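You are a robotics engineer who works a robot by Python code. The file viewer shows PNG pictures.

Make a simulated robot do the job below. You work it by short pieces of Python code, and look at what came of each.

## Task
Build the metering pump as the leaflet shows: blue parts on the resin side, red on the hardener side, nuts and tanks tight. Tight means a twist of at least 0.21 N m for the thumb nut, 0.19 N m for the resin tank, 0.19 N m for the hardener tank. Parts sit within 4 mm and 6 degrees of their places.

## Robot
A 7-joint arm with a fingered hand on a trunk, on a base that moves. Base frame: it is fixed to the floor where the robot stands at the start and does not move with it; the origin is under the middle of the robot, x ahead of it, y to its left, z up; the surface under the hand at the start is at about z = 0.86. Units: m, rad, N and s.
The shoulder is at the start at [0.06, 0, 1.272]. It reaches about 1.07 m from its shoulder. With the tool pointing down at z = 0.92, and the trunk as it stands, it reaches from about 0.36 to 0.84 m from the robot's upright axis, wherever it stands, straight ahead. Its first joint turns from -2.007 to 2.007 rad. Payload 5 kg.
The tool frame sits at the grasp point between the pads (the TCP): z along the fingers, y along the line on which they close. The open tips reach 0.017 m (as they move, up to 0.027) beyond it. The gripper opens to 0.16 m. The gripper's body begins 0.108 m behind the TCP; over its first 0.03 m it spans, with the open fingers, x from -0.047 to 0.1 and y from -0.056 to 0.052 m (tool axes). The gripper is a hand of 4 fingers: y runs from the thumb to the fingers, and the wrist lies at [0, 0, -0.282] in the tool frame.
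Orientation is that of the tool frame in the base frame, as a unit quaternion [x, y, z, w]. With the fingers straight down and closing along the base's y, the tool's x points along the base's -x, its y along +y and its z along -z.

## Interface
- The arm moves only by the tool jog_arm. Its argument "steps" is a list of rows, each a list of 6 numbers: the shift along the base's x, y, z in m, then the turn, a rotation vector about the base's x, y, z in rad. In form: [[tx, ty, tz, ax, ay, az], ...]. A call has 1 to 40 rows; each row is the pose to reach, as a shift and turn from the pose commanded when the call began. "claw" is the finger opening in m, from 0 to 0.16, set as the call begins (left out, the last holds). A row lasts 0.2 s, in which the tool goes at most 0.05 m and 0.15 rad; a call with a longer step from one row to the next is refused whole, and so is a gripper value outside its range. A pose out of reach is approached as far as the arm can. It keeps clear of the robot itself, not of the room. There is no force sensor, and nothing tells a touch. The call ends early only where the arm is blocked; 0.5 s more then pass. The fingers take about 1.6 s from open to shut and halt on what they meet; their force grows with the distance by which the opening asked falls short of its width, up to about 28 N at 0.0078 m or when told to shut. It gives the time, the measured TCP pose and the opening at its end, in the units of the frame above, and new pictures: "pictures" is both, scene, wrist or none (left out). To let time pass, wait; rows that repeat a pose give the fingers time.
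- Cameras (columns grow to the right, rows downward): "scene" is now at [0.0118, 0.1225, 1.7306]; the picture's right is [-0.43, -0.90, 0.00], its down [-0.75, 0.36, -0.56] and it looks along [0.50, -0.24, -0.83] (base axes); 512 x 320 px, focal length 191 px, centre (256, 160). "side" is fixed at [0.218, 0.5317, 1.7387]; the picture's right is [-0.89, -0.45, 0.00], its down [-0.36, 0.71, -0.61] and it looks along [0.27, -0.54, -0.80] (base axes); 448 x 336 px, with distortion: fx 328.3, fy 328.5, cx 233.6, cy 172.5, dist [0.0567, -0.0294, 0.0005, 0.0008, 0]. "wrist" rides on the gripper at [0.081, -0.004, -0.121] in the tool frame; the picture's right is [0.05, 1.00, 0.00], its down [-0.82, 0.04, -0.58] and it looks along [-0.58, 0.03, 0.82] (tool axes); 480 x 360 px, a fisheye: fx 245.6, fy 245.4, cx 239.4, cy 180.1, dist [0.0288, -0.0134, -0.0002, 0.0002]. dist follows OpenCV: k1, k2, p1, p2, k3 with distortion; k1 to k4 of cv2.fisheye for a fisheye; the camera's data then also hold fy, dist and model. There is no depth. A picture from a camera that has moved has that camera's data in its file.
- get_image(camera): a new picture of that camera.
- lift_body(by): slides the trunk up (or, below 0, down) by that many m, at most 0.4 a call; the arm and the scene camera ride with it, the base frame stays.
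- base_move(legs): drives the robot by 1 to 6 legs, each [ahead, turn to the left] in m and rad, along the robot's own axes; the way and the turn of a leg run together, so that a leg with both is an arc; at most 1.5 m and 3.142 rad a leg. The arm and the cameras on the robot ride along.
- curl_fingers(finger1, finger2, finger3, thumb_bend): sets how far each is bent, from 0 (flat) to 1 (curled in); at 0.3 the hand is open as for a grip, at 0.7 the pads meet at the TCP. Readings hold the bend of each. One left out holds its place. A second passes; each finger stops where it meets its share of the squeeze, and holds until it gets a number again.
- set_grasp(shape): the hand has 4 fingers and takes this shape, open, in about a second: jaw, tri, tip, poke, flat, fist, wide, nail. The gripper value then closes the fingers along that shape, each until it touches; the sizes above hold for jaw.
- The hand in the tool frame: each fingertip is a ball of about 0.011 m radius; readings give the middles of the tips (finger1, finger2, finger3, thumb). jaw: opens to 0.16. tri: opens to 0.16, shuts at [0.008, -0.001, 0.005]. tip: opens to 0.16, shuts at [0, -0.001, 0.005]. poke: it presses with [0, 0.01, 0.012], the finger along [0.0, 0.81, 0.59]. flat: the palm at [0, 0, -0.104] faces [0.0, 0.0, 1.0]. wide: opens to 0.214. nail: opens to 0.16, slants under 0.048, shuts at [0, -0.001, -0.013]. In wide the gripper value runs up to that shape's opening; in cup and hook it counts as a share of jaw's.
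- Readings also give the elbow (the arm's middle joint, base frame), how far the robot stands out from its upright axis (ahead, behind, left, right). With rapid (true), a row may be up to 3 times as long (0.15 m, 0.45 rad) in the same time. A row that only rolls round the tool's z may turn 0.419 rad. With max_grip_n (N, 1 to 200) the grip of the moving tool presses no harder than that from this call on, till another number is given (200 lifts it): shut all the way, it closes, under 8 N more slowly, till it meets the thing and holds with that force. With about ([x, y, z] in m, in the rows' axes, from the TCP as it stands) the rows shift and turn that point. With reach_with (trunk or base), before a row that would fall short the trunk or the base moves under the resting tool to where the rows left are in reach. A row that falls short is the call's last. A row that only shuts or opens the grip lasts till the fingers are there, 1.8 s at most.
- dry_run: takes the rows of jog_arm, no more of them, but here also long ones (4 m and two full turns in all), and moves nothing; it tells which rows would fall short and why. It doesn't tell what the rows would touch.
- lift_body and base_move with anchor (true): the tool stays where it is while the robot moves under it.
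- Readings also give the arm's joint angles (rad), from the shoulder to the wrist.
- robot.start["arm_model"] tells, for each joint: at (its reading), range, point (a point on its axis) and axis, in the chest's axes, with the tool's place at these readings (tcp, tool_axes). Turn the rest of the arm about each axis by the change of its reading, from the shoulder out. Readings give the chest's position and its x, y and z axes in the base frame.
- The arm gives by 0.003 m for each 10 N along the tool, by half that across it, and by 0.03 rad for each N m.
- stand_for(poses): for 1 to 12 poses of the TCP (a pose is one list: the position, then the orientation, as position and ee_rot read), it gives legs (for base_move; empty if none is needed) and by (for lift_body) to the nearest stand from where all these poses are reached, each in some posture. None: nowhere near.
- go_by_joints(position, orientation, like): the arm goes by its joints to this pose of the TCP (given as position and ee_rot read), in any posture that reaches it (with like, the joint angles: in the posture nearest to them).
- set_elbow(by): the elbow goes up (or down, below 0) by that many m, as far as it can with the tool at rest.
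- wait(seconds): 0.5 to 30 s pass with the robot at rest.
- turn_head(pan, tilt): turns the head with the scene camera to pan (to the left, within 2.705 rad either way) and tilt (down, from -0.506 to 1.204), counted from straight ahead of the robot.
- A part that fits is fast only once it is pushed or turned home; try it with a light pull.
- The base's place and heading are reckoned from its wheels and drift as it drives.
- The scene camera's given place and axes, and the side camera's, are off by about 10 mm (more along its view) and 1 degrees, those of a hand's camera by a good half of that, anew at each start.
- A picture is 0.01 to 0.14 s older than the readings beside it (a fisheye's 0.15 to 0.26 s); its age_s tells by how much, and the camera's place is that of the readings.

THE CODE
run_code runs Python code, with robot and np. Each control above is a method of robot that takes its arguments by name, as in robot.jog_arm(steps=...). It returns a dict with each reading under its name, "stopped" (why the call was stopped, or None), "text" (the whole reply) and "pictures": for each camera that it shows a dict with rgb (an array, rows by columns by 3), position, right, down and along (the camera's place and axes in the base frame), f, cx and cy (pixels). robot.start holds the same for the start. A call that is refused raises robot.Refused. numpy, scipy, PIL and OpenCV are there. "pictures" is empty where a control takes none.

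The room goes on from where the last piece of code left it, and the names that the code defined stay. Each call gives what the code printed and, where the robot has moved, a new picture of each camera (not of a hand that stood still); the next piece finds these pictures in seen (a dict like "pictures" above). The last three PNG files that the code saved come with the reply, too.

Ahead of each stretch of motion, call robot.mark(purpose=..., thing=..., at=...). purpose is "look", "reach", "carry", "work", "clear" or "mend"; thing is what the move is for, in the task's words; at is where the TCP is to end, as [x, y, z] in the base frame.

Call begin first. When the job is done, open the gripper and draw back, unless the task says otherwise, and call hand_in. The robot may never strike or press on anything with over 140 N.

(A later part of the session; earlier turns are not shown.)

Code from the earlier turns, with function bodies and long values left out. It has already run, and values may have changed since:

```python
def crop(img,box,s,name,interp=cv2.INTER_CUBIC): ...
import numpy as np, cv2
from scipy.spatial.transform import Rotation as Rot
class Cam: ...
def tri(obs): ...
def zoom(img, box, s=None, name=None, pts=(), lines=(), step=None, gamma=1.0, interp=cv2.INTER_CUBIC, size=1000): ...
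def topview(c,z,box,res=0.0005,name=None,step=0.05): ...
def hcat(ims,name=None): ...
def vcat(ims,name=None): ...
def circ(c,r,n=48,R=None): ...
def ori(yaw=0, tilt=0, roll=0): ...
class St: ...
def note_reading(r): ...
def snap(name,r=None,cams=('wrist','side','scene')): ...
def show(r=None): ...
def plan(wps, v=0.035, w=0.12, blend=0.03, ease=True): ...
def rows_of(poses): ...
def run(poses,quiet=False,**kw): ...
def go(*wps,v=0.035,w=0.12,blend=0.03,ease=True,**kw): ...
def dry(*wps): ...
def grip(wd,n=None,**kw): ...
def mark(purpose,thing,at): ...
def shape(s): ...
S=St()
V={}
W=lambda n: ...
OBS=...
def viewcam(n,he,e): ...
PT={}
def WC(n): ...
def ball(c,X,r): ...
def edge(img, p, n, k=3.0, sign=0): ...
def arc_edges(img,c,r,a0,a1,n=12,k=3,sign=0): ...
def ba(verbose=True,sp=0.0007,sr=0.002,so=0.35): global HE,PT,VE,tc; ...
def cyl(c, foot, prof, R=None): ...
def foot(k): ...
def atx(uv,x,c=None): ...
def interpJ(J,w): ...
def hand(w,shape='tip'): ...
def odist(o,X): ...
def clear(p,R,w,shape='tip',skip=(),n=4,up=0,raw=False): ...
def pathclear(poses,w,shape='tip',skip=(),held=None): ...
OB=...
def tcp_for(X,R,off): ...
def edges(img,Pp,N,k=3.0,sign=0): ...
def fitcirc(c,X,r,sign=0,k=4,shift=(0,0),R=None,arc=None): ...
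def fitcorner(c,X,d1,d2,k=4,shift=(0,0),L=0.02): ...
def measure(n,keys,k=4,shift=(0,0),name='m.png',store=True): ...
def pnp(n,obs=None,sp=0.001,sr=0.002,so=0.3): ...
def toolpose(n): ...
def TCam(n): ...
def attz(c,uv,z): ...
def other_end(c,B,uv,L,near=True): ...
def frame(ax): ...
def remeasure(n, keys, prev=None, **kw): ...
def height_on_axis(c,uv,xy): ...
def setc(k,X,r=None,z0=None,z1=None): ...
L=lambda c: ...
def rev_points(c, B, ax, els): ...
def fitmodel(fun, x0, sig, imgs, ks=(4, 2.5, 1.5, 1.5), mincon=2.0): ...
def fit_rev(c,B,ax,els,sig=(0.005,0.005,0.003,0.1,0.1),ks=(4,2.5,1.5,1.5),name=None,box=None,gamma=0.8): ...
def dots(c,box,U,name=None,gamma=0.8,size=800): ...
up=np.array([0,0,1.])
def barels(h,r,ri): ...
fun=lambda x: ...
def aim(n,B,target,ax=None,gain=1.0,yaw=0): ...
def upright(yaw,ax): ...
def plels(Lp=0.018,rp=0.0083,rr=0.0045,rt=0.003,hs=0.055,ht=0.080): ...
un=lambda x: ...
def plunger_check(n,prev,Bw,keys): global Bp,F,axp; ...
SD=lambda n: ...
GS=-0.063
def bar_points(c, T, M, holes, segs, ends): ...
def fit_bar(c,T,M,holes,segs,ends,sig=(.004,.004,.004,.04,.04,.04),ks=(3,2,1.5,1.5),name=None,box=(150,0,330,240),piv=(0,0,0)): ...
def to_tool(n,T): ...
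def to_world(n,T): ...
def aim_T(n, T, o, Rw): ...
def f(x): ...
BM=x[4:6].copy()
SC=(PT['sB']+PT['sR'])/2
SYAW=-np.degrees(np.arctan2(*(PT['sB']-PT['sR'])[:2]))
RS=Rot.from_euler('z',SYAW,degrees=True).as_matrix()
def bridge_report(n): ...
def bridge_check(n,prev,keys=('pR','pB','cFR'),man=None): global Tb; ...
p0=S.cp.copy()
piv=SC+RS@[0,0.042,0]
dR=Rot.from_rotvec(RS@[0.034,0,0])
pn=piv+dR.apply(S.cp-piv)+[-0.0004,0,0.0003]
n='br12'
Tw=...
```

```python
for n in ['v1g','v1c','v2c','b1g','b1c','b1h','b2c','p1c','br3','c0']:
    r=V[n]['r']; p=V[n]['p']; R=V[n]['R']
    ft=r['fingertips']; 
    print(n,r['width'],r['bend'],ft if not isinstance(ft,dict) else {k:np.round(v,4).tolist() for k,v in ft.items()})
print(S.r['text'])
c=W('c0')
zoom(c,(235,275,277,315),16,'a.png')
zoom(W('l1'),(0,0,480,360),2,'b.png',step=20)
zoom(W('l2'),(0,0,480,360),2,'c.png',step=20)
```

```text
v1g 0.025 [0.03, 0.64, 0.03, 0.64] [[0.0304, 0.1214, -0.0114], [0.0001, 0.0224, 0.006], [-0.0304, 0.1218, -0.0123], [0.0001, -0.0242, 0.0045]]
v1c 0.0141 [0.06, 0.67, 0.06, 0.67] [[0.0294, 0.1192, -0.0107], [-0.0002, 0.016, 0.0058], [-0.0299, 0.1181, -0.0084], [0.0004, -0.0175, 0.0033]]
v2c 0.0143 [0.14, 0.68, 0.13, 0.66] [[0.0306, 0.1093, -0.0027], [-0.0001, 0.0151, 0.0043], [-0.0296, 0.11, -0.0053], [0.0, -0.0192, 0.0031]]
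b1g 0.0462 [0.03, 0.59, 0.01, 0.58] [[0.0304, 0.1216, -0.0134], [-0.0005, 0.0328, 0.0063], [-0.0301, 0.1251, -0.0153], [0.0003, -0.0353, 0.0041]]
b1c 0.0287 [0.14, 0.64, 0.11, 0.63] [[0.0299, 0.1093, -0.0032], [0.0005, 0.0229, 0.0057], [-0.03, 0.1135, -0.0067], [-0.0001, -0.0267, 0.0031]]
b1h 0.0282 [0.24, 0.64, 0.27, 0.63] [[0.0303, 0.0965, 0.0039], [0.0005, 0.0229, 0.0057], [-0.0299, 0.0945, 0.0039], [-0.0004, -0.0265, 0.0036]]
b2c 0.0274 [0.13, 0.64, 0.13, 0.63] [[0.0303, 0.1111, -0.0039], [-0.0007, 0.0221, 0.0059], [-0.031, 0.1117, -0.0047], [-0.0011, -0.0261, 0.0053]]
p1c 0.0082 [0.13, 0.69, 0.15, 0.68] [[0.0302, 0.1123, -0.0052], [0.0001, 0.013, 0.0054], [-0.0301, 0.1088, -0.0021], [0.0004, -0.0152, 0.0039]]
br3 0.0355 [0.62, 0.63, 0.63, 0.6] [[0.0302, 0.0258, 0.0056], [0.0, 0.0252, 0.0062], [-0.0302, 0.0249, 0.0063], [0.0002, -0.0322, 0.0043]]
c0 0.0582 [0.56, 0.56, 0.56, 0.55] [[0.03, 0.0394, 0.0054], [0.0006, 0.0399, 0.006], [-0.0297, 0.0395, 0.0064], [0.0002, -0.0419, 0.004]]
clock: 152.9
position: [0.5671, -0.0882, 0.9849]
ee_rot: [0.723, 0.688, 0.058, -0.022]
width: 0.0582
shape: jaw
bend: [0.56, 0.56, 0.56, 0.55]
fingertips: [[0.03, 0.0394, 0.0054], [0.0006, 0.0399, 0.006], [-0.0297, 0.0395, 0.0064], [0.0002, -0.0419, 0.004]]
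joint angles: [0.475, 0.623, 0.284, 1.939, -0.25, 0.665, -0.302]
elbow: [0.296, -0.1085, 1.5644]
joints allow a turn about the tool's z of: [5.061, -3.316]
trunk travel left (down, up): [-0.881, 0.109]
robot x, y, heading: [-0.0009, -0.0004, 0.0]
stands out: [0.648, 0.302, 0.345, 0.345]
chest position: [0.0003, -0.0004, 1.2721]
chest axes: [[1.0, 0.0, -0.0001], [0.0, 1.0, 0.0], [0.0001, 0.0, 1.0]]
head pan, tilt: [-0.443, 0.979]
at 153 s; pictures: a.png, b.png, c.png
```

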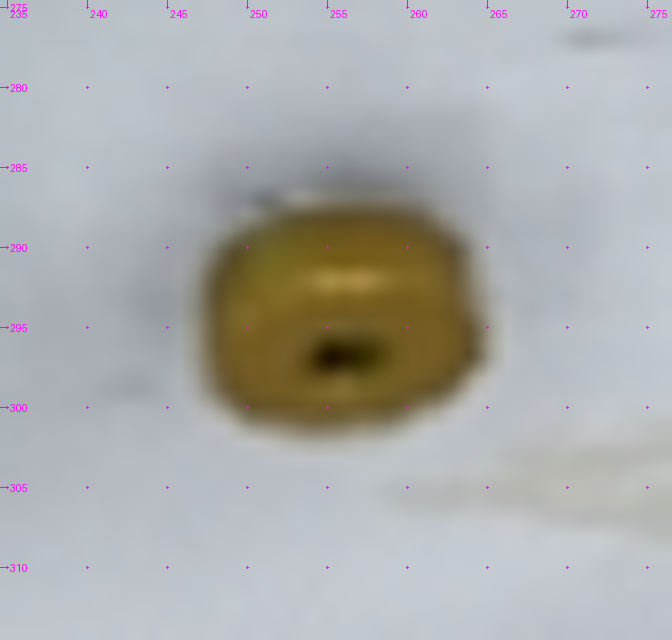

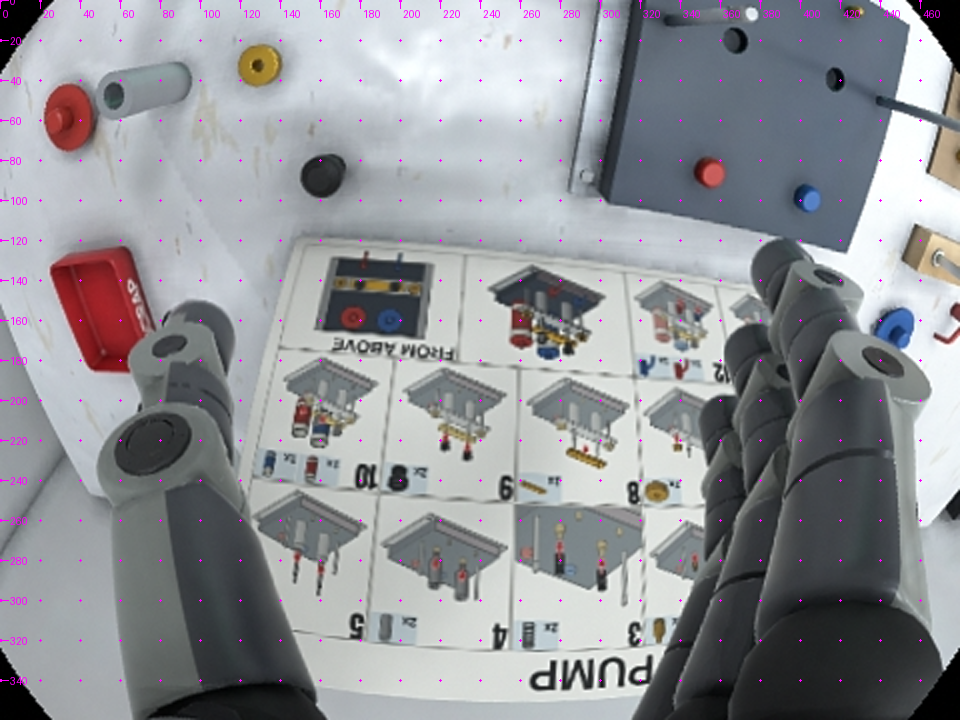

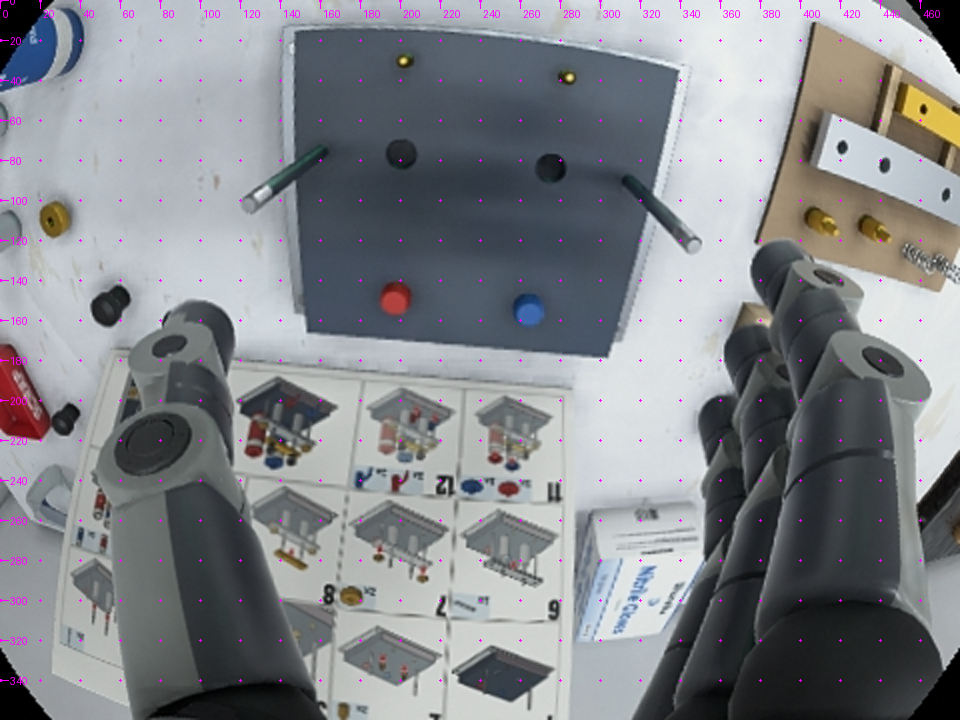

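```python
OB['bridge']=('b',SC[0],SC[1],0.0197,0.105,SYAW,0.974,0.986)
for k in ['vB','vBs','vR','vRs','spB','spR']: OB.pop(k,None)
setc('plB',(0.5695,0.0162),0.005,0.96,1.025); setc('plBt',(0.5695,0.0162),0.003,0.96,1.052)
setc('plR',(0.5647,-0.0666),0.005,0.96,1.025); setc('plRt',(0.5647,-0.0666),0.003,0.96,1.052)
setc('studB',PT['sB'],0.004,0.86,1.0); setc('studR',PT['sR'],0.004,0.86,1.0)
setc('knob1',(0.6755,-0.3277)); setc('nut1',(0.5958,-0.3727)); setc('nut2',(0.4053,-0.5324))
for nm in('nut1','nut2'):
    for y in range(-170,40,15):
        print(nm,y,clear([OB[nm][1],OB[nm][2],0.877],ori(y),0.046,'tip',skip=('table',nm),n=2),'| open',clear([OB[nm][1],OB[nm][2],0.93],ori(y),0.16,'tip',skip=('table',nm),n=1))
for nm in('sR','sB'):
    for y in list(range(-170,-135,10))+[-95]+list(range(-55,-10,10)):
        print(nm,y,clear([PT[nm][0],PT[nm][1],1.004],ori(y),0.030,'tip',skip=('bridge','stud'),n=2),'|',clear([PT[nm][0],PT[nm][1],1.004],ori(y),0.042,'tip',skip=('bridge','stud'),n=2))
```

```text
nut1 -170 lidR/f3_tip 29 lidRk/f3_tip 46 | open lidRk/f3_tip 68
nut1 -155 lidR/f3_tip 30 lidRk/f3_tip 47 | open lidR/f3_tip 69
nut1 -140 tankB/palm 48 lidR/f3_tip 50 | open tankB/th_tip 49
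nut1 -125 tankB/th 43 leaflet/f1_tip 49 | open tankB/th_tip 28
nut1 -110 leaflet/f1_tip 18 tankB/th 36 | open tankB/th_tip 14
nut1 -95 leaflet/f1_tip 7 knob1/f1 18 | open tankB/th_tip 15
nut1 -80 knob1/f1_tip 4 leaflet/f3_tip 14 | open tankB/th_tip 29
nut1 -65 leaflet/f3_tip 8 knob1/f1_tip 9 | open knob1/f2_tip 26
nut1 -50 knob1/f3_tip 5 leaflet/f3_tip 18 | open knob1/f2_tip 26
nut1 -35 knob1/f3_tip 8 tankB/cam 27 | open knob1/f2_tip 35
nut1 -20 tankB/cam 18 knob1/f3 25 | open knob1/f2_tip 51
nut1 -5 tankB/cam 20 knob1/f3 45 | open tankB/cam 62
nut1 10 tankB/cam 32 knob1/f2_tip 63 | open tankB/f1 64
nut1 25 tankB/f1 43 knob1/f2_tip 71 | open tankB/f1 43
nut2 -170 tankR/f1 -5 tankB/th 98 | open tankR/f1 -5
nut2 -155 tankR/f1 -30 lidR/f1_tip 101 | open tankR/f1 -30
nut2 -140 tankR/f1_tip -20 lidR/f1_tip 71 | open tankR/f1_tip -20
nut2 -125 tankR/f3_tip -28 lidR/f1_tip 48 | open tankR/f3_tip -28
nut2 -110 tankR/f3 -22 lidR/f1_tip 40 | open tankR/f3 -22
nut2 -95 tankR/f3 2 lidR/f3_tip 46 | open tankR/f3 2
nut2 -80 tankR/f3 21 lidR/f3_tip 41 | open tankR/f3 23
nut2 -65 tankR/palm 30 lidR/f3_tip 55 | open tankR/f3 44
nut2 -50 tankR/palm 37 tankB/f1_tip 56 | open tankB/f1_tip 56
nut2 -35 tankR/palm 36 tankB/f1_tip 38 | open tankB/f1_tip 38
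nut2 -20 tankR/palm 28 tankB/f1_tip 40 | open tankB/f1_tip 40
nut2 -5 tankR/palm 20 tankB/f3_tip 37 | open tankB/f3_tip 37
nut2 10 tankR/palm 19 tankB/f3_tip 42 | open tankR/th_tip 25
nut2 25 tankR/th 13 tankB/f3_tip 64 | open tankR/th_tip 2
sR -170 plR/th -7 plRt/th -6 | plR/th -7 plRt/th -6
sR -160 plR/th 0 plRt/th 2 | plR/th 0 plRt/th 2
sR -150 plR/th 7 plRt/th 9 | plR/th_tip 8 plRt/th_tip 10
sR -140 plR/th_tip 14 plRt/th_tip 16 | plR/th_tip 15 plRt/th_tip 17
sR -95 barR/f2_tip 33 plR/f2_tip 37 | barR/f2_tip 35 plR/f2_tip 39
sR -55 plR/f2_tip 20 barR/f2_tip 21 | plR/f2_tip 21 barR/f2_tip 21
sR -45 plR/f2_tip 14 plRt/f2_tip 16 | plR/f2_tip 15 plRt/f2_tip 17
sR -35 plR/f2_tip 8 plRt/f2_tip 10 | plR/f2_tip 8 plRt/f2_tip 10
sR -25 plR/f2 0 plB/f1_tip 2 | plR/f2_tip 0 plB/f1_tip 2
sR -15 plB/f1_tip -8 plR/f2 -8 | plB/f1_tip -8 plR/f2 -7
sB -170 plR/f3_tip -10 plRt/f3_tip -8 | plR/f3_tip -10 plRt/f3_tip -8
sB -160 plB/f2 2 plBt/f2 4 | plB/f2_tip 2 plBt/f2_tip 4
sB -150 plB/f2_tip 9 plBt/f2_tip 11 | plB/f2_tip 10 plBt/f2_tip 12
sB -140 plB/f2_tip 16 plBt/f2_tip 18 | plB/f2_tip 16 plBt/f2_tip 18
sB -95 barB/f2_tip 32 plB/f2_tip 36 | barB/f2_tip 34 plB/f2_tip 38
sB -55 plB/th_tip 18 barB/th_tip 20 | plB/th_tip 19 barB/th_tip 20
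sB -45 plB/th 12 plBt/th 14 | plB/th_tip 13 plBt/th_tip 15
sB -35 plB/th 6 plBt/th 7 | plB/th_tip 6 plBt/th_tip 8
sB -25 plB/th -2 plBt/th -0 | plB/th -2 plBt/th 0
sB -15 plB/th -8 plBt/th -8 | plB/th -9 plBt/th -8
at 153 s; pictures: none, as the robot has not moved
```

```python
N1=np.array([0.5958,-0.3727,0.872])
wps=[(S.cp+[0,0,0.10],S.cR),((0.575,-0.17,1.09),ori(-105)),((N1[0],N1[1]+0.02,0.99),ori(-135,0,-2.5)),((N1[0],N1[1],0.925),ori(-135,0,-2.5))]
poses=plan(wps,v=0.04,blend=0.025)
print(pathclear(poses,0.058,'jaw',skip=('bridge','barR','table')))
print(pathclear(poses[4:],0.058,'jaw',skip=('table',)))
mark('clear','bridge',S.cp+[0,0,0.10])
k=int(np.argmax([p[2]>1.075 for p,R in poses]))
print(k,len(poses))
mark('reach','thumb nut',[N1[0],N1[1],0.877])
run(poses)
snap('n1g')
c=WC('n1g'); zoom(c,(0,0,480,360),2,'a.png',step=20,lines=cyl(c,[N1[0],N1[1],0.8576],[(0,0.015),(0.0144,0.015)]))
```

```text
plR/f1_tip@0 26 studR/f3_tip@0 27 plRt/f1_tip@0 28 nut1/th_tip@13 43 knob1/f1_tip@13 47 of 14 rows
nut1/th_tip@9 43 knob1/f1_tip@9 47 tankB/th@9 50 plRt/f1_tip@0 65 studR/th_tip@0 78 of 10 rows
3 14
t=156.2 stop None p [ 0.5953 -0.3733  0.9209] err mm [-0.5 -0.6 -4.1] rot err mrad [ 0.   0.7 -1.4] w 0.0581 bend [0.56, 0.56, 0.56, 0.55]
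   tips [[0.03, 0.0394, 0.0054], [0.0006, 0.0399, 0.006], [-0.0297, 0.0395, 0.0064], [0.0002, -0.0419, 0.004]] J [0.621, 0.962, 0.024, 1.417, -0.262, 0.84, -0.01] chest [0.0003, -0.0004, 1.2723]
at 156 s; pictures: scene, wrist, side, a.png
```

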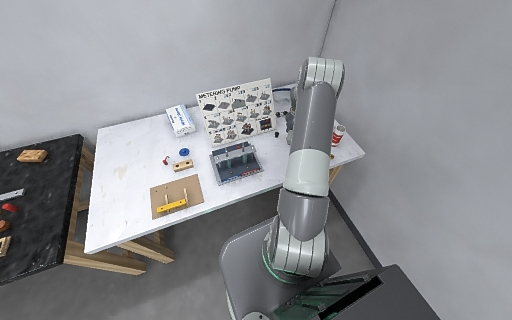

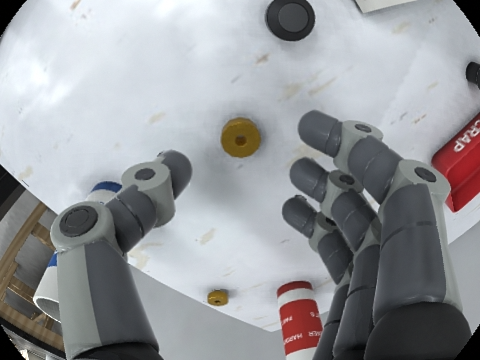

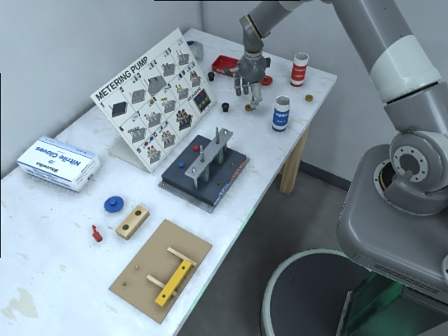

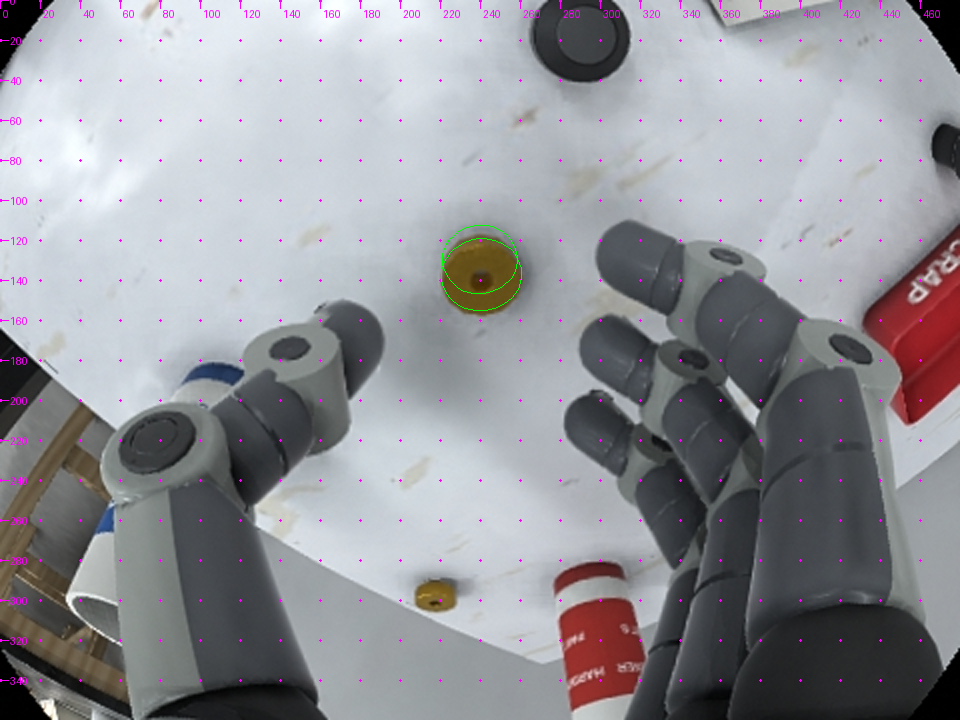

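```python
c=WC('n1g')
a=zoom(c,(215,110,267,164),14,gamma=0.7); b=zoom(c,(200,282,236,312),14,gamma=0.7)
hcat([a,b],'a.png')
zoom(SD('n1g'),(150,110,260,220),8,'b.png')
for n in ['l1','l2']:
    print(n, WC(n).proj(N1))
zoom(W('l1'),(114,17,146,49),20,'c.png',gamma=0.8)
```

```text
l1 [128.3748  32.1396]
l2 [ 25.4778 109.6881]
at 156 s; pictures: a.png, b.png, c.png
```

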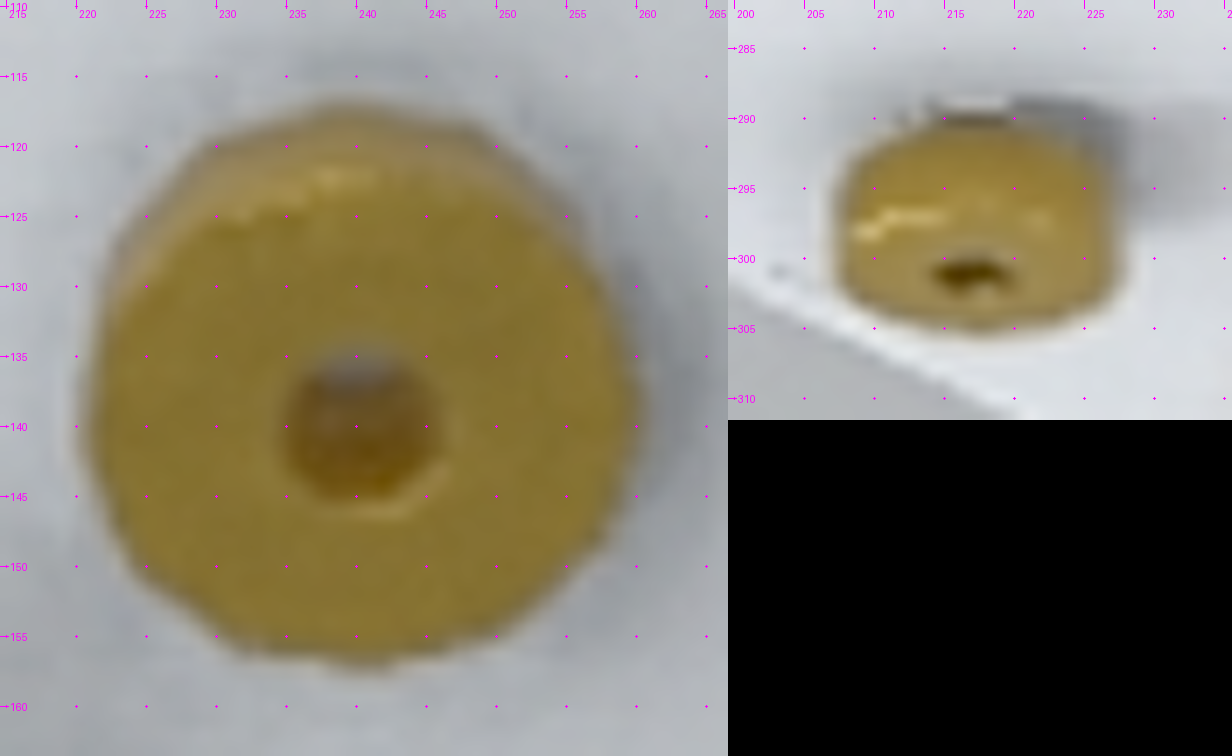

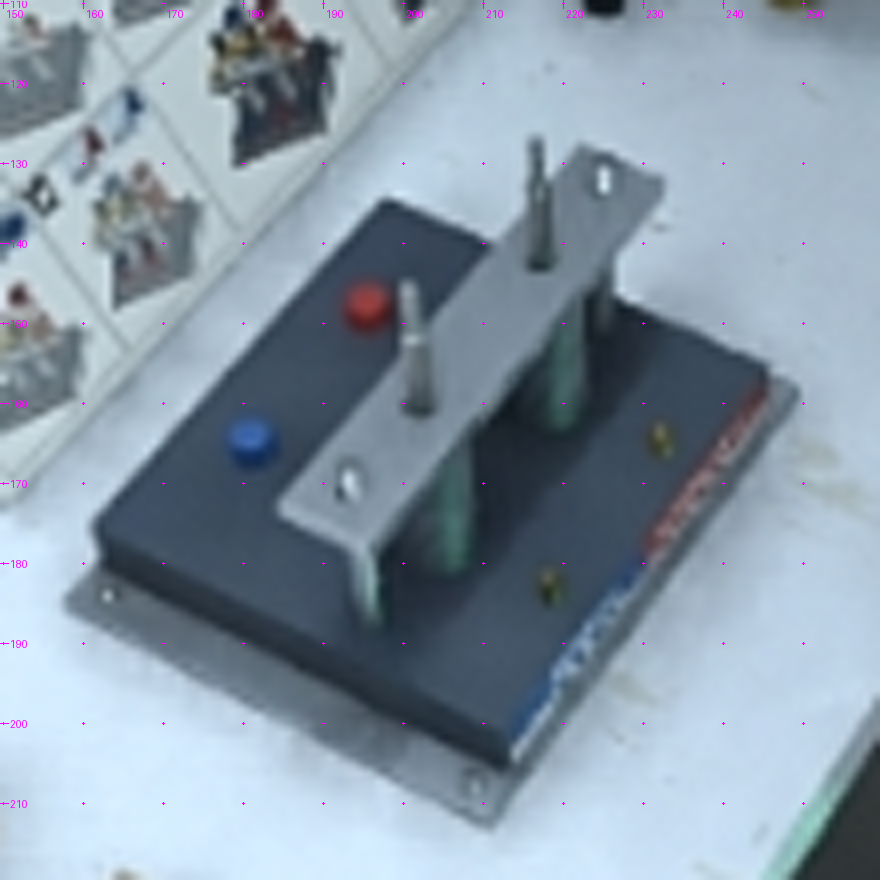

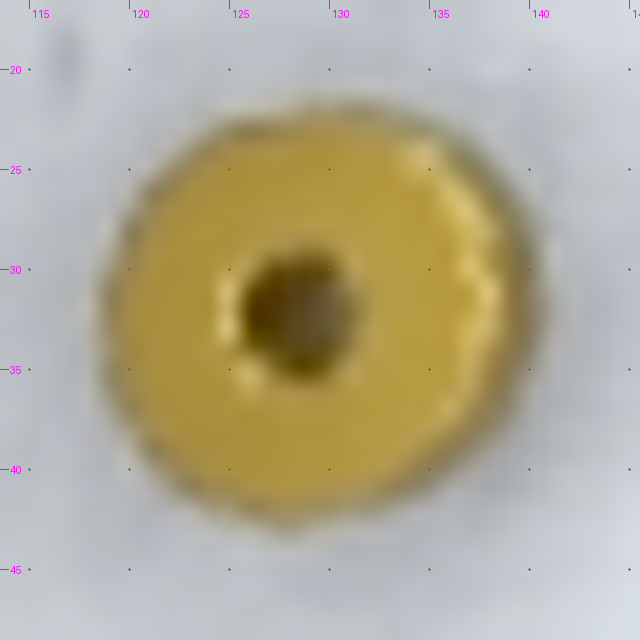

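```python
c=WC('n1g')
uv,r,res,con=fitcirc(c,c.atz((240.2,140.1),0.872),0.0043,0,2); print(uv,r,res,con)
obs=[(WC('n1g'),uv),(WC('l1'),(128.3,32.3)),(WC('c0'),(255.6,296.8))]
print(tri(obs))
for n in V:
    if 'nut1' in OBS.get(n,{}): obs.append((WC(n),OBS[n]['nut1'])); print(n,OBS[n]['nut1'])
X,res=tri(obs); print(X,res)
# where does the disc end below?
ims=[]
for n,box in(('n1g',(215,110,267,164)),):
    c=WC(n); T=c.atz(uv,X[2]); print(T)
    ims.append(zoom(c,box,12,lines=cyl(c,T,[(0,0.015),(-0.008,0.015),(0,0.0043)]),gamma=0.7))
T2=c.atz((217,301.3),X[2]); print('nut2',T2)
ims.append(zoom(c,(200,282,236,312),16,lines=cyl(c,T2,[(0,0.015),(-0.010,0.015),(0.8576-X[2],0.008)]),gamma=0.7))
hcat(ims,'a.png')
# best low views of the nuts
L=[]
for n in V:
    try: cc=WC(n)
    except Exception: continue
    for nm,P in(('nut1',X),('nut2',T2)):
        u=cc.proj(P); d=P-cc.pos
        if 10<u[0]<470 and 10<u[1]<350 and d@cc.R[:,2]>0: L.append((np.linalg.norm(d),n,nm,np.round(u),np.degrees(np.arcsin(-d[2]/np.linalg.norm(d)))))
for l in sorted(L,key=lambda t:t[0])[:14]: print(l)
```

```text
[240.2104 140.4651] 0.004143832709486 0.09929549793600063 12.7848482131958
(array([ 0.5949, -0.373 ,  0.8739]), [[-0.0, -0.6], [-0.7, -0.7], [0.1, 0.3]])
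start (215.1, 160.2)
l1 (128.3, 32.3)
s2k (190.9, 310.9)
b1g (np.float64(280.7725809414967), np.float64(39.90186698748171))
b1h (184.0, 291.6)
b2h (193.5, 268.7)
p1h (194.0, 251.5)
br4 (251.9, 244.4)
[ 0.5954 -0.3728  0.8734] [[0.2, -1.5], [-0.4, -0.4], [0.4, -0.1], [0.1, 0.0], [-0.4, -0.4], [0.1, 0.7], [-0.4, 0.0], [-0.2, 0.1], [-0.4, 0.2], [-0.5, 0.3], [-0.4, 0.4]]
[ 0.5945 -0.3736  0.8734]
nut2 [ 0.4019 -0.5345  0.8734]
(np.float64(0.1616777251079548), 'b1c', 'nut1', array([280.,  41.]), np.float64(78.15074061981782))
(np.float64(0.16178515323399612), 'b1g', 'nut1', array([280.,  40.]), np.float64(78.07412152837125))
(np.float64(0.1835599174353168), 'n1g', 'nut1', array([240., 139.]), np.float64(64.10457646984904))
(np.float64(0.2030055082451618), 'b2c', 'nut1', array([383., 112.]), np.float64(51.52530886946945))
(np.float64(0.20591038003543996), 'b2g', 'nut1', array([385., 111.]), np.float64(51.35718912279896))
(np.float64(0.24655603291708839), 'b2g', 'nut2', array([113., 211.]), np.float64(40.7148221037977))
(np.float64(0.24734992952344667), 'b2c', 'nut2', array([110., 213.]), np.float64(39.98068152520893))
(np.float64(0.2749536603486816), 'b1g', 'nut2', array([ 19., 168.]), np.float64(35.14925958528289))
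(np.float64(0.27527619593954156), 'b1c', 'nut2', array([ 19., 168.]), np.float64(35.086596797735865))
(np.float64(0.36336201987975797), 'l1', 'nut1', array([128.,  32.]), np.float64(65.91053941174802))
(np.float64(0.36976470765248337), 'n1g', 'nut2', array([217., 301.]), np.float64(26.524407411515945))
(np.float64(0.415581204891384), 'v2j', 'nut1', array([183., 315.]), np.float64(22.78475509692285))
(np.float64(0.4164639855018355), 'v2k', 'nut1', array([183., 316.]), np.float64(22.58028285175269))
(np.float64(0.4181193502932191), 'v2h', 'nut1', array([184., 313.]), np.float64(23.522490727130055))
at 156 s; pictures: a.png
```

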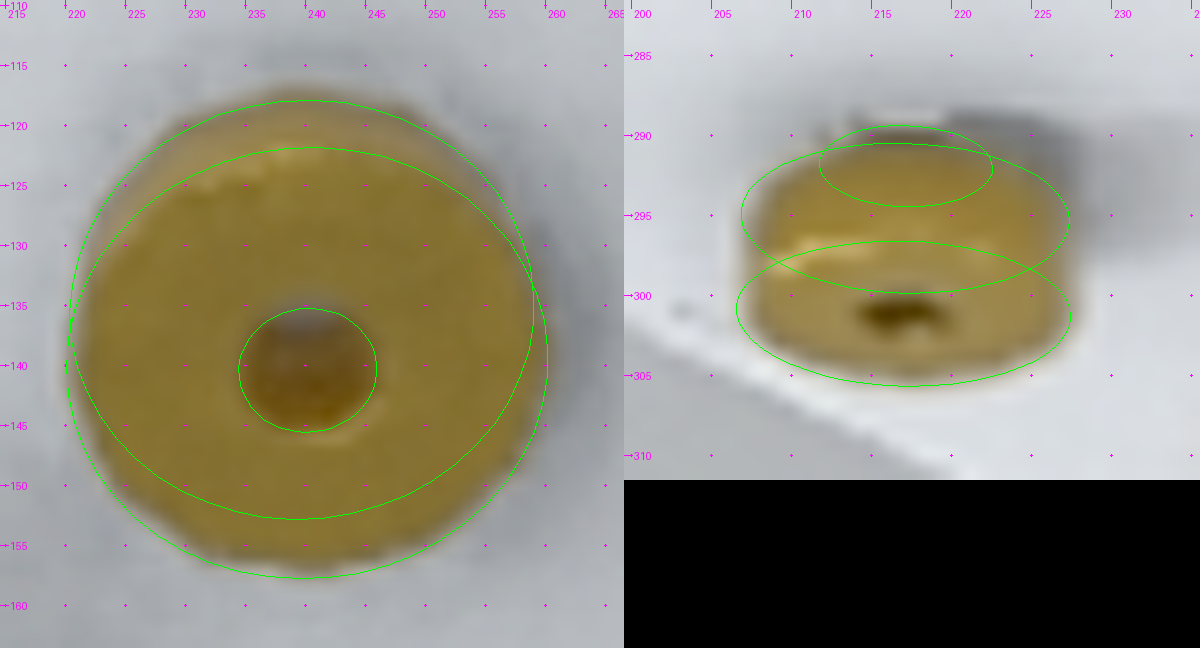

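```python
print({k:np.round(v,4).tolist() for k,v in PT.items()})
c=WC('n1g')
print({k:np.round(c.proj(v),1).tolist() for k,v in PT.items() if (v-c.pos)@c.R[:,2]>0 and 0<c.proj(v)[0]<480 and 0<c.proj(v)[1]<360})
hcat([zoom(c,(258,0,322,48),10,gamma=0.6),zoom(c,(345,0,385,30),14)],'a.png')
```

```text
{'b1': [0.527, 0.2197, 0.8844], 'b2': [0.5297, 0.2656, 0.8844], 'b3': [0.5348, 0.3495, 0.8844], 'b4': [0.5376, 0.3955, 0.8844], 'barF': [0.5979, -0.4502, 0.9327], 'barN': [0.498, -0.4335, 0.9327], 'bc1': [0.5064, 0.2043, 0.8844], 'bc2': [0.5456, 0.2019, 0.8844], 'bc3': [0.5193, 0.4133, 0.8844], 'bc4': [0.5582, 0.4109, 0.8844], 'cBB': [0.6969, 0.0717, 0.8989], 'cBR': [0.6839, -0.1368, 0.8989], 'cFB': [0.5037, 0.0831, 0.8989], 'cFR': [0.4906, -0.1258, 0.8989], 'hB': [0.5694, 0.0164, 0.8989], 'hR': [0.5643, -0.0671, 0.8988], 'kB': [0.6138, 0.182, 0.8661], 'kB2': [0.6283, 0.4187, 0.8661], 'kF': [0.4458, 0.1922, 0.8661], 'kF2': [0.4606, 0.4299, 0.8661], 'knob1': [0.6755, -0.3277, 0.8898], 'leafR': [0.7275, -0.3581, 0.8615], 'lidR': [0.6044, -0.5589, 0.8855], 'nB': [0.5166, 0.0198, 0.9125], 'nR': [0.5113, -0.0637, 0.9125], 'nut1': [0.5958, -0.3727, 0.8723], 'nut2': [0.4053, -0.5324, 0.8723], 'pB': [0.6589, 0.0119, 0.9095], 'pR': [0.654, -0.073, 0.9096], 'sB': [0.5725, 0.0623, 1.0], 'sR': [0.5616, -0.1128, 1.0], 'st1': [0.597, 0.3464, 0.8945], 'st2': [0.5996, 0.3976, 0.8945], 'vt1': [0.5846, 0.2234, 0.8988], 'vt2': [0.5813, 0.2798, 0.8988]}
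{'barF': [319.3, 246.4], 'barN': [207.3, 290.7], 'knob1': [291.9, 16.7], 'leafR': [360.9, 11.7], 'lidR': [357.4, 250.6], 'nut1': [240.6, 138.0], 'nut2': [217.6, 299.5]}
at 156 s; pictures: a.png
```

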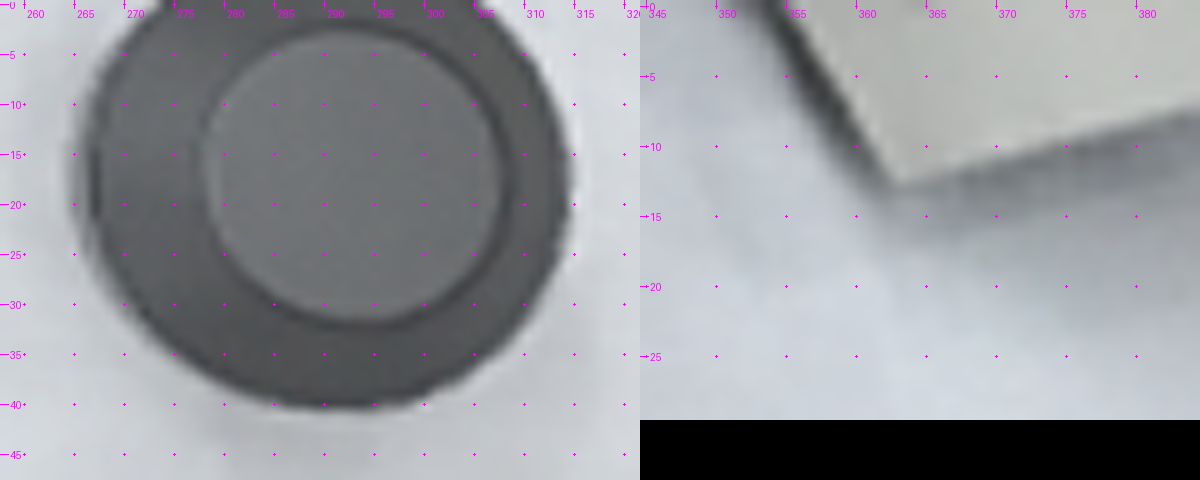

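```python
OBS['n1g']={'knob1':(292.8,17.0),'leafR':(362.6,12.9),'nut1':(240.2,140.4),'nut2':(217.1,301.2)}
PT['nut1']=np.array([0.5954,-0.3728,0.8730]); PT['nut2']=np.array([0.4050,-0.5326,0.8730])
pnp('n1g',sp=0.0015)
c=WC('n1g'); T=c.atz(OBS['n1g']['nut1'],0.8730); print(T)
B,ax,_=fit_rev(c,T,up,[('far',0,0.0147),('near',-0.010,0.0147),('top',0,0.0042)],sig=(.003,.003,.003,.001,.001),name='a.png')
```

```text
pnp n1g e [ 0.3  0.2 -2.   0.2  0.8  2.3] sd [0.2 0.2 0.3 1.8 1.6 1.1] res {'knob1': [0.0, 0.3], 'leafR': [-0.2, -0.4], 'nut1': [0.2, -0.0], 'nut2': [-0.0, 0.1]}
  true tcp [ 0.5928 -0.3718  0.9215] true-cmd mm [-3.   0.9 -3.5] rot mrad [2.4 1.1 3.7]
[ 0.5953 -0.3727  0.873 ]
fit B [ 0.5952 -0.373   0.8723] ax [-0. -0.  1.] sd [0.2 0.3 0.7 1.  1. ] res 0.13
at 156 s; pictures: a.png
```

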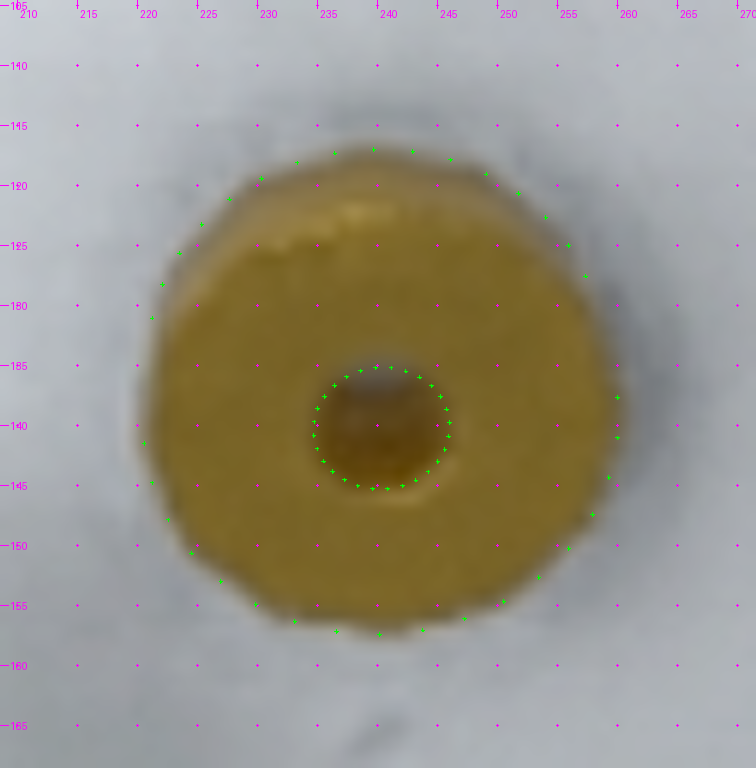

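```python
OFF=np.array([0,0.001,0.0045])
print(clear(S.p,S.R,0.16,'tip',skip=()))
shape('tip')
Rg=ori(-120,0,-2.5)
bias=np.array([-0.003,0.0009,-0.003])
tgt=tcp_for([0.5953,-0.3728,0.8717],Rg,OFF)-bias
print(tgt)
poses=plan([(tgt+[0,0,0.022],Rg),(tgt,Rg)],v=0.008,w=0.08,blend=0.006)
print(pathclear([(p+bias,R) for p,R in poses],0.046,'tip'))
run(poses,claw=0.046)
snap('n1c')
c=WC('n1c'); zoom(c,(170,100,330,240),6,'a.png',pts=[(241,173)],lines=cyl(c,PT['nut1'],[(0,0.0147),(-0.01,0.0147),(0,0.0042)]))
```

```text
tankB/th_tip 41 table/th_tip 41 nut1/th_tip 74 tray/f3_tip 77
t=157.1 stop None p [ 0.5953 -0.3731  0.921 ] err mm [-0.5 -0.4 -4. ] rot err mrad [0.  0.8 0.5] w 0.1599 bend [0.06, 0.3, 0.06, 0.31]
   tips [[0.0307, 0.1197, -0.0113], [0.0001, 0.0892, 0.007], [-0.0302, 0.12, -0.0112], [0.0004, -0.0901, 0.0053]] J [0.621, 0.962, 0.024, 1.419, -0.262, 0.838, -0.009] chest [0.0003, -0.0005, 1.2723]
[ 0.5973 -0.3731  0.8792]
table/th_tip@8 -2 nut1/f2_tip@8 4 tankB/th@8 36 leaflet/f1_tip@8 39 knob1/f1@8 51 of 9 rows
t=159.4 stop None p [ 0.5959 -0.3723  0.8806] err mm [-1.4  0.8  1.4] rot err mrad [-1.1  1.5 -0. ] w 0.0488 bend [0.01, 0.59, 0.01, 0.57]
   tips [[0.0303, 0.1253, -0.0152], [0.0006, 0.032, 0.0058], [-0.0307, 0.1246, -0.0153], [0.0007, -0.0394, 0.004]] J [0.663, 1.044, 0.084, 1.388, -0.314, 0.782, -0.215] chest [0.0001, -0.0004, 1.2723]
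at 159 s; pictures: scene, wrist, side, a.png
```

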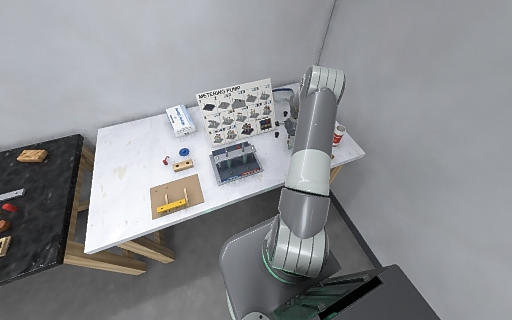

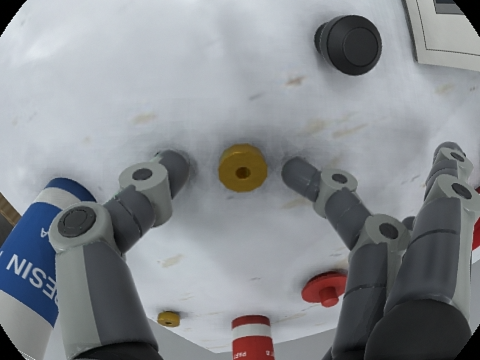

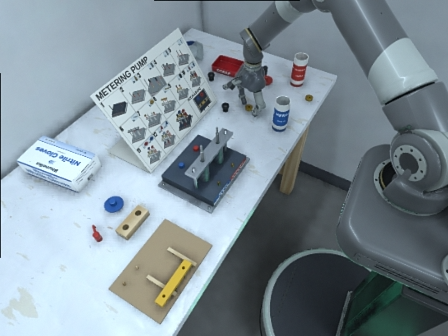

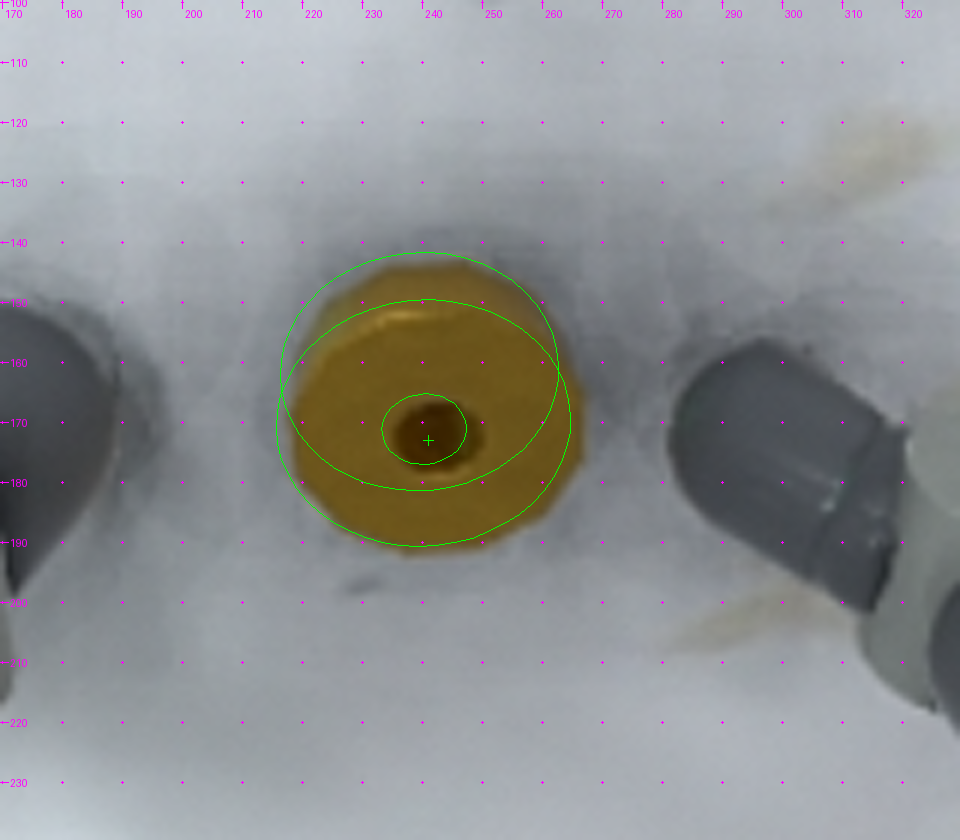

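```python
c=WC('n1c')
hcat([zoom(c,(305,5,390,85),7,gamma=0.6),zoom(c,(405,50,435,80),14),zoom(c,(155,308,185,332),14)],'a.png')
t=TCam('n1c'); 
d=t.ray((242.5,172.5)); B0=t.pos+d*((0.006-t.pos[2])/d[2]); ax0=S.R.inv().apply(up)
NUT=[('far',0,0.0147),('near',-0.010,0.0147),('top',0,0.0042)]
B,ax,_=fit_rev(t,B0,ax0,NUT,sig=(.004,.004,.004,.001,.001),name='b.png')
print('nut top in tool',B)
zoom(c,(130,130,210,230),10,'c.png',gamma=0.7)
```

```text
fit B [0.0002 0.0018 0.0071] ax [-0.0017  0.0429 -0.9991] sd [0.3 0.1 0.5 1.  1. ] res 0.18
nut top in tool [0.0002 0.0018 0.0071]
at 159 s; pictures: a.png, b.png, c.png
```

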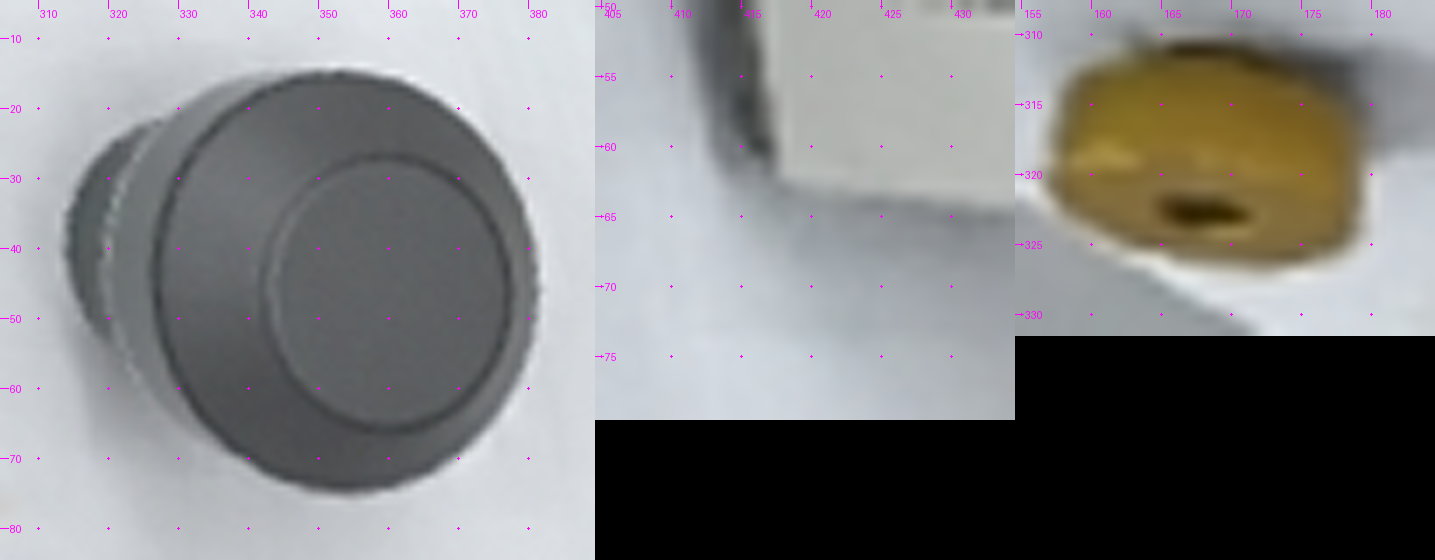

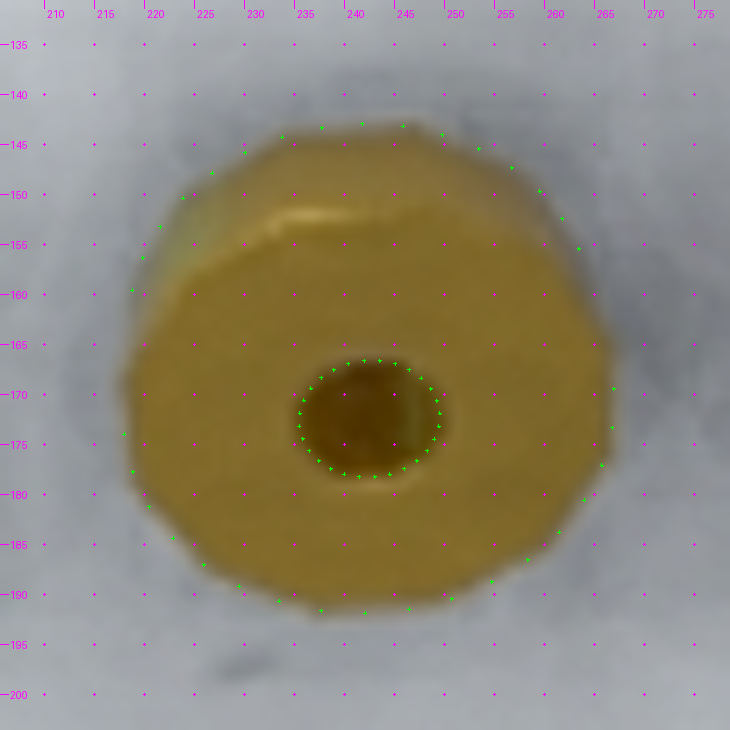

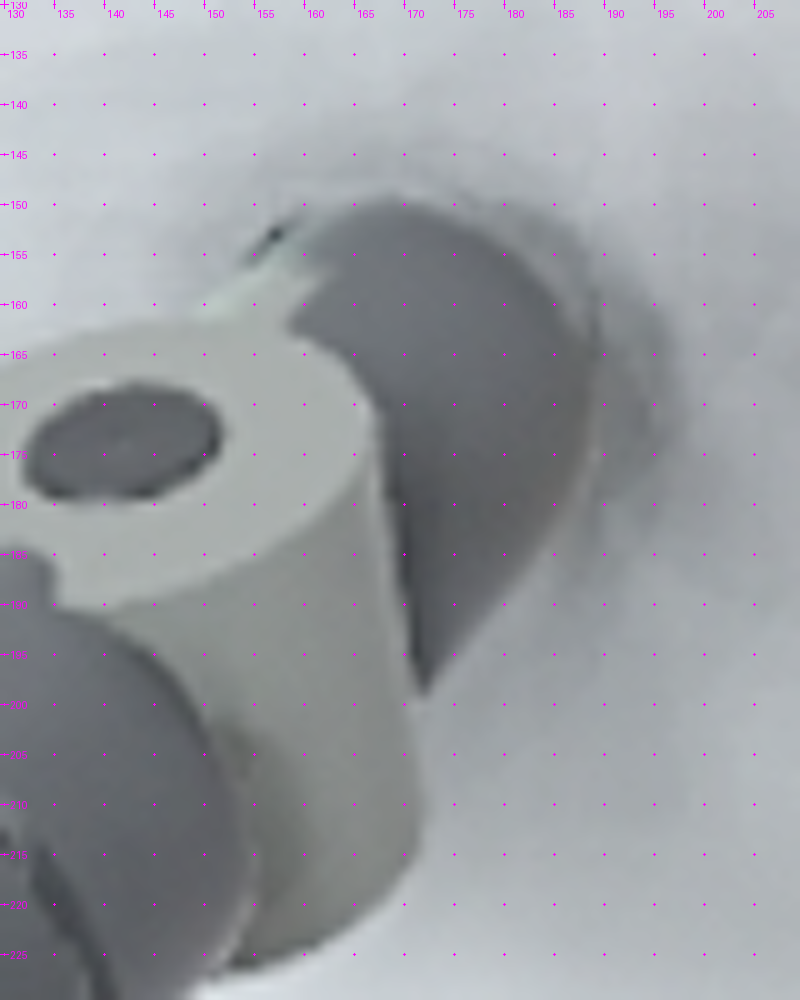

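```python
c=WC('n1c')
hcat([zoom(c,(298,268,352,312),10,gamma=0.8)],'a.png')
OBS['n1c']={'knob1':(359.9,46.6),'leafR':(417.7,62.4),'nut1':(242.4,172.4),'nut2':(168.1,322.7)}
pnp('n1c',sp=0.0015)
c=WC('n1c')
K=PT['knob1']
# knob profile from two views
def kn(x):
    out=[]
    for n in('n1g','n1c'):
        cc=WC(n); B=np.array([x[0],x[1],x[2]])
        els=[('top',0,x[3]),('top',-x[4],x[5])]
        if n=='n1c': els+=[('near',-x[6],x[5])]
        U,N=rev_points(cc,B,up,els); out.append((U,N))
    return out
x,sd,tg,res=fitmodel(kn,[K[0],K[1],K[2],0.0085,0.005,0.013,0.012],[.002,.002,.002,.002,.003,.002,.004],[W('n1g').rgb,W('n1c').rgb])
print(x,np.round(sd*1000,1),res)
for rr in(0.008,0.009,0.0095,0.010,0.011):
    # foot of the knob: lowest point of its near edge
    d=c.ray((313.6,39)); e=(c.pos-x[:3])[:2]; e/=np.linalg.norm(e); P=x[:2]+e*rr
    print(rr,height_on_axis(c,(313.6,39),P))
dots(c,(305,5,390,85),kn(x)[1][0],'b.png',gamma=0.6)
for n in('c0','b1h','br4','b2g'): print(n,WC(n).proj(K))
hcat([zoom(W('c0'),(292,260,326,294),14,gamma=0.6,lines=cyl(WC('c0'),x[:3],[(0,x[3]),(-x[4],x[5]),(0.8576-x[2],0.0095)]))],'c.png')
```

```text
pnp n1c e [-1.1  0.9 -1.4  0.4  0.9  1.9] sd [0.1 0.1 0.2 1.7 1.4 1.1] res {'knob1': [-0.1, -0.0], 'leafR': [-0.1, -0.3], 'nut1': [0.3, 0.4], 'nut2': [-0.2, -0.1]}
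  true tcp [ 0.5933 -0.3721  0.8793] true-cmd mm [-4.   1.   0.1] rot mrad [0.9 2.  1.9]
[ 0.6751 -0.3273  0.8925  0.0085  0.0062  0.0144  0.0062] [0.1 0.1 0.3 0.  0.2 0.1 0.3] 0.136385020906664
0.008 (array([ 0.6674, -0.3244,  0.85  ]), array([-0.8251, -1.2562]))
0.009 (array([ 0.6666, -0.3239,  0.8529]), array([-0.808 , -1.2303]))
0.0095 (array([ 0.6662, -0.3236,  0.8544]), array([-0.7995, -1.2173]))
0.01 (array([ 0.6658, -0.3233,  0.8559]), array([-0.791 , -1.2043]))
0.011 (array([ 0.6649, -0.3228,  0.8589]), array([-0.774 , -1.1784]))
c0 [310.0909 284.0102]
b1h [227.5622 295.4034]
br4 [297.1142 232.3447]
b2g [473.2032 109.2783]
at 159 s; pictures: a.png, b.png, c.png
```

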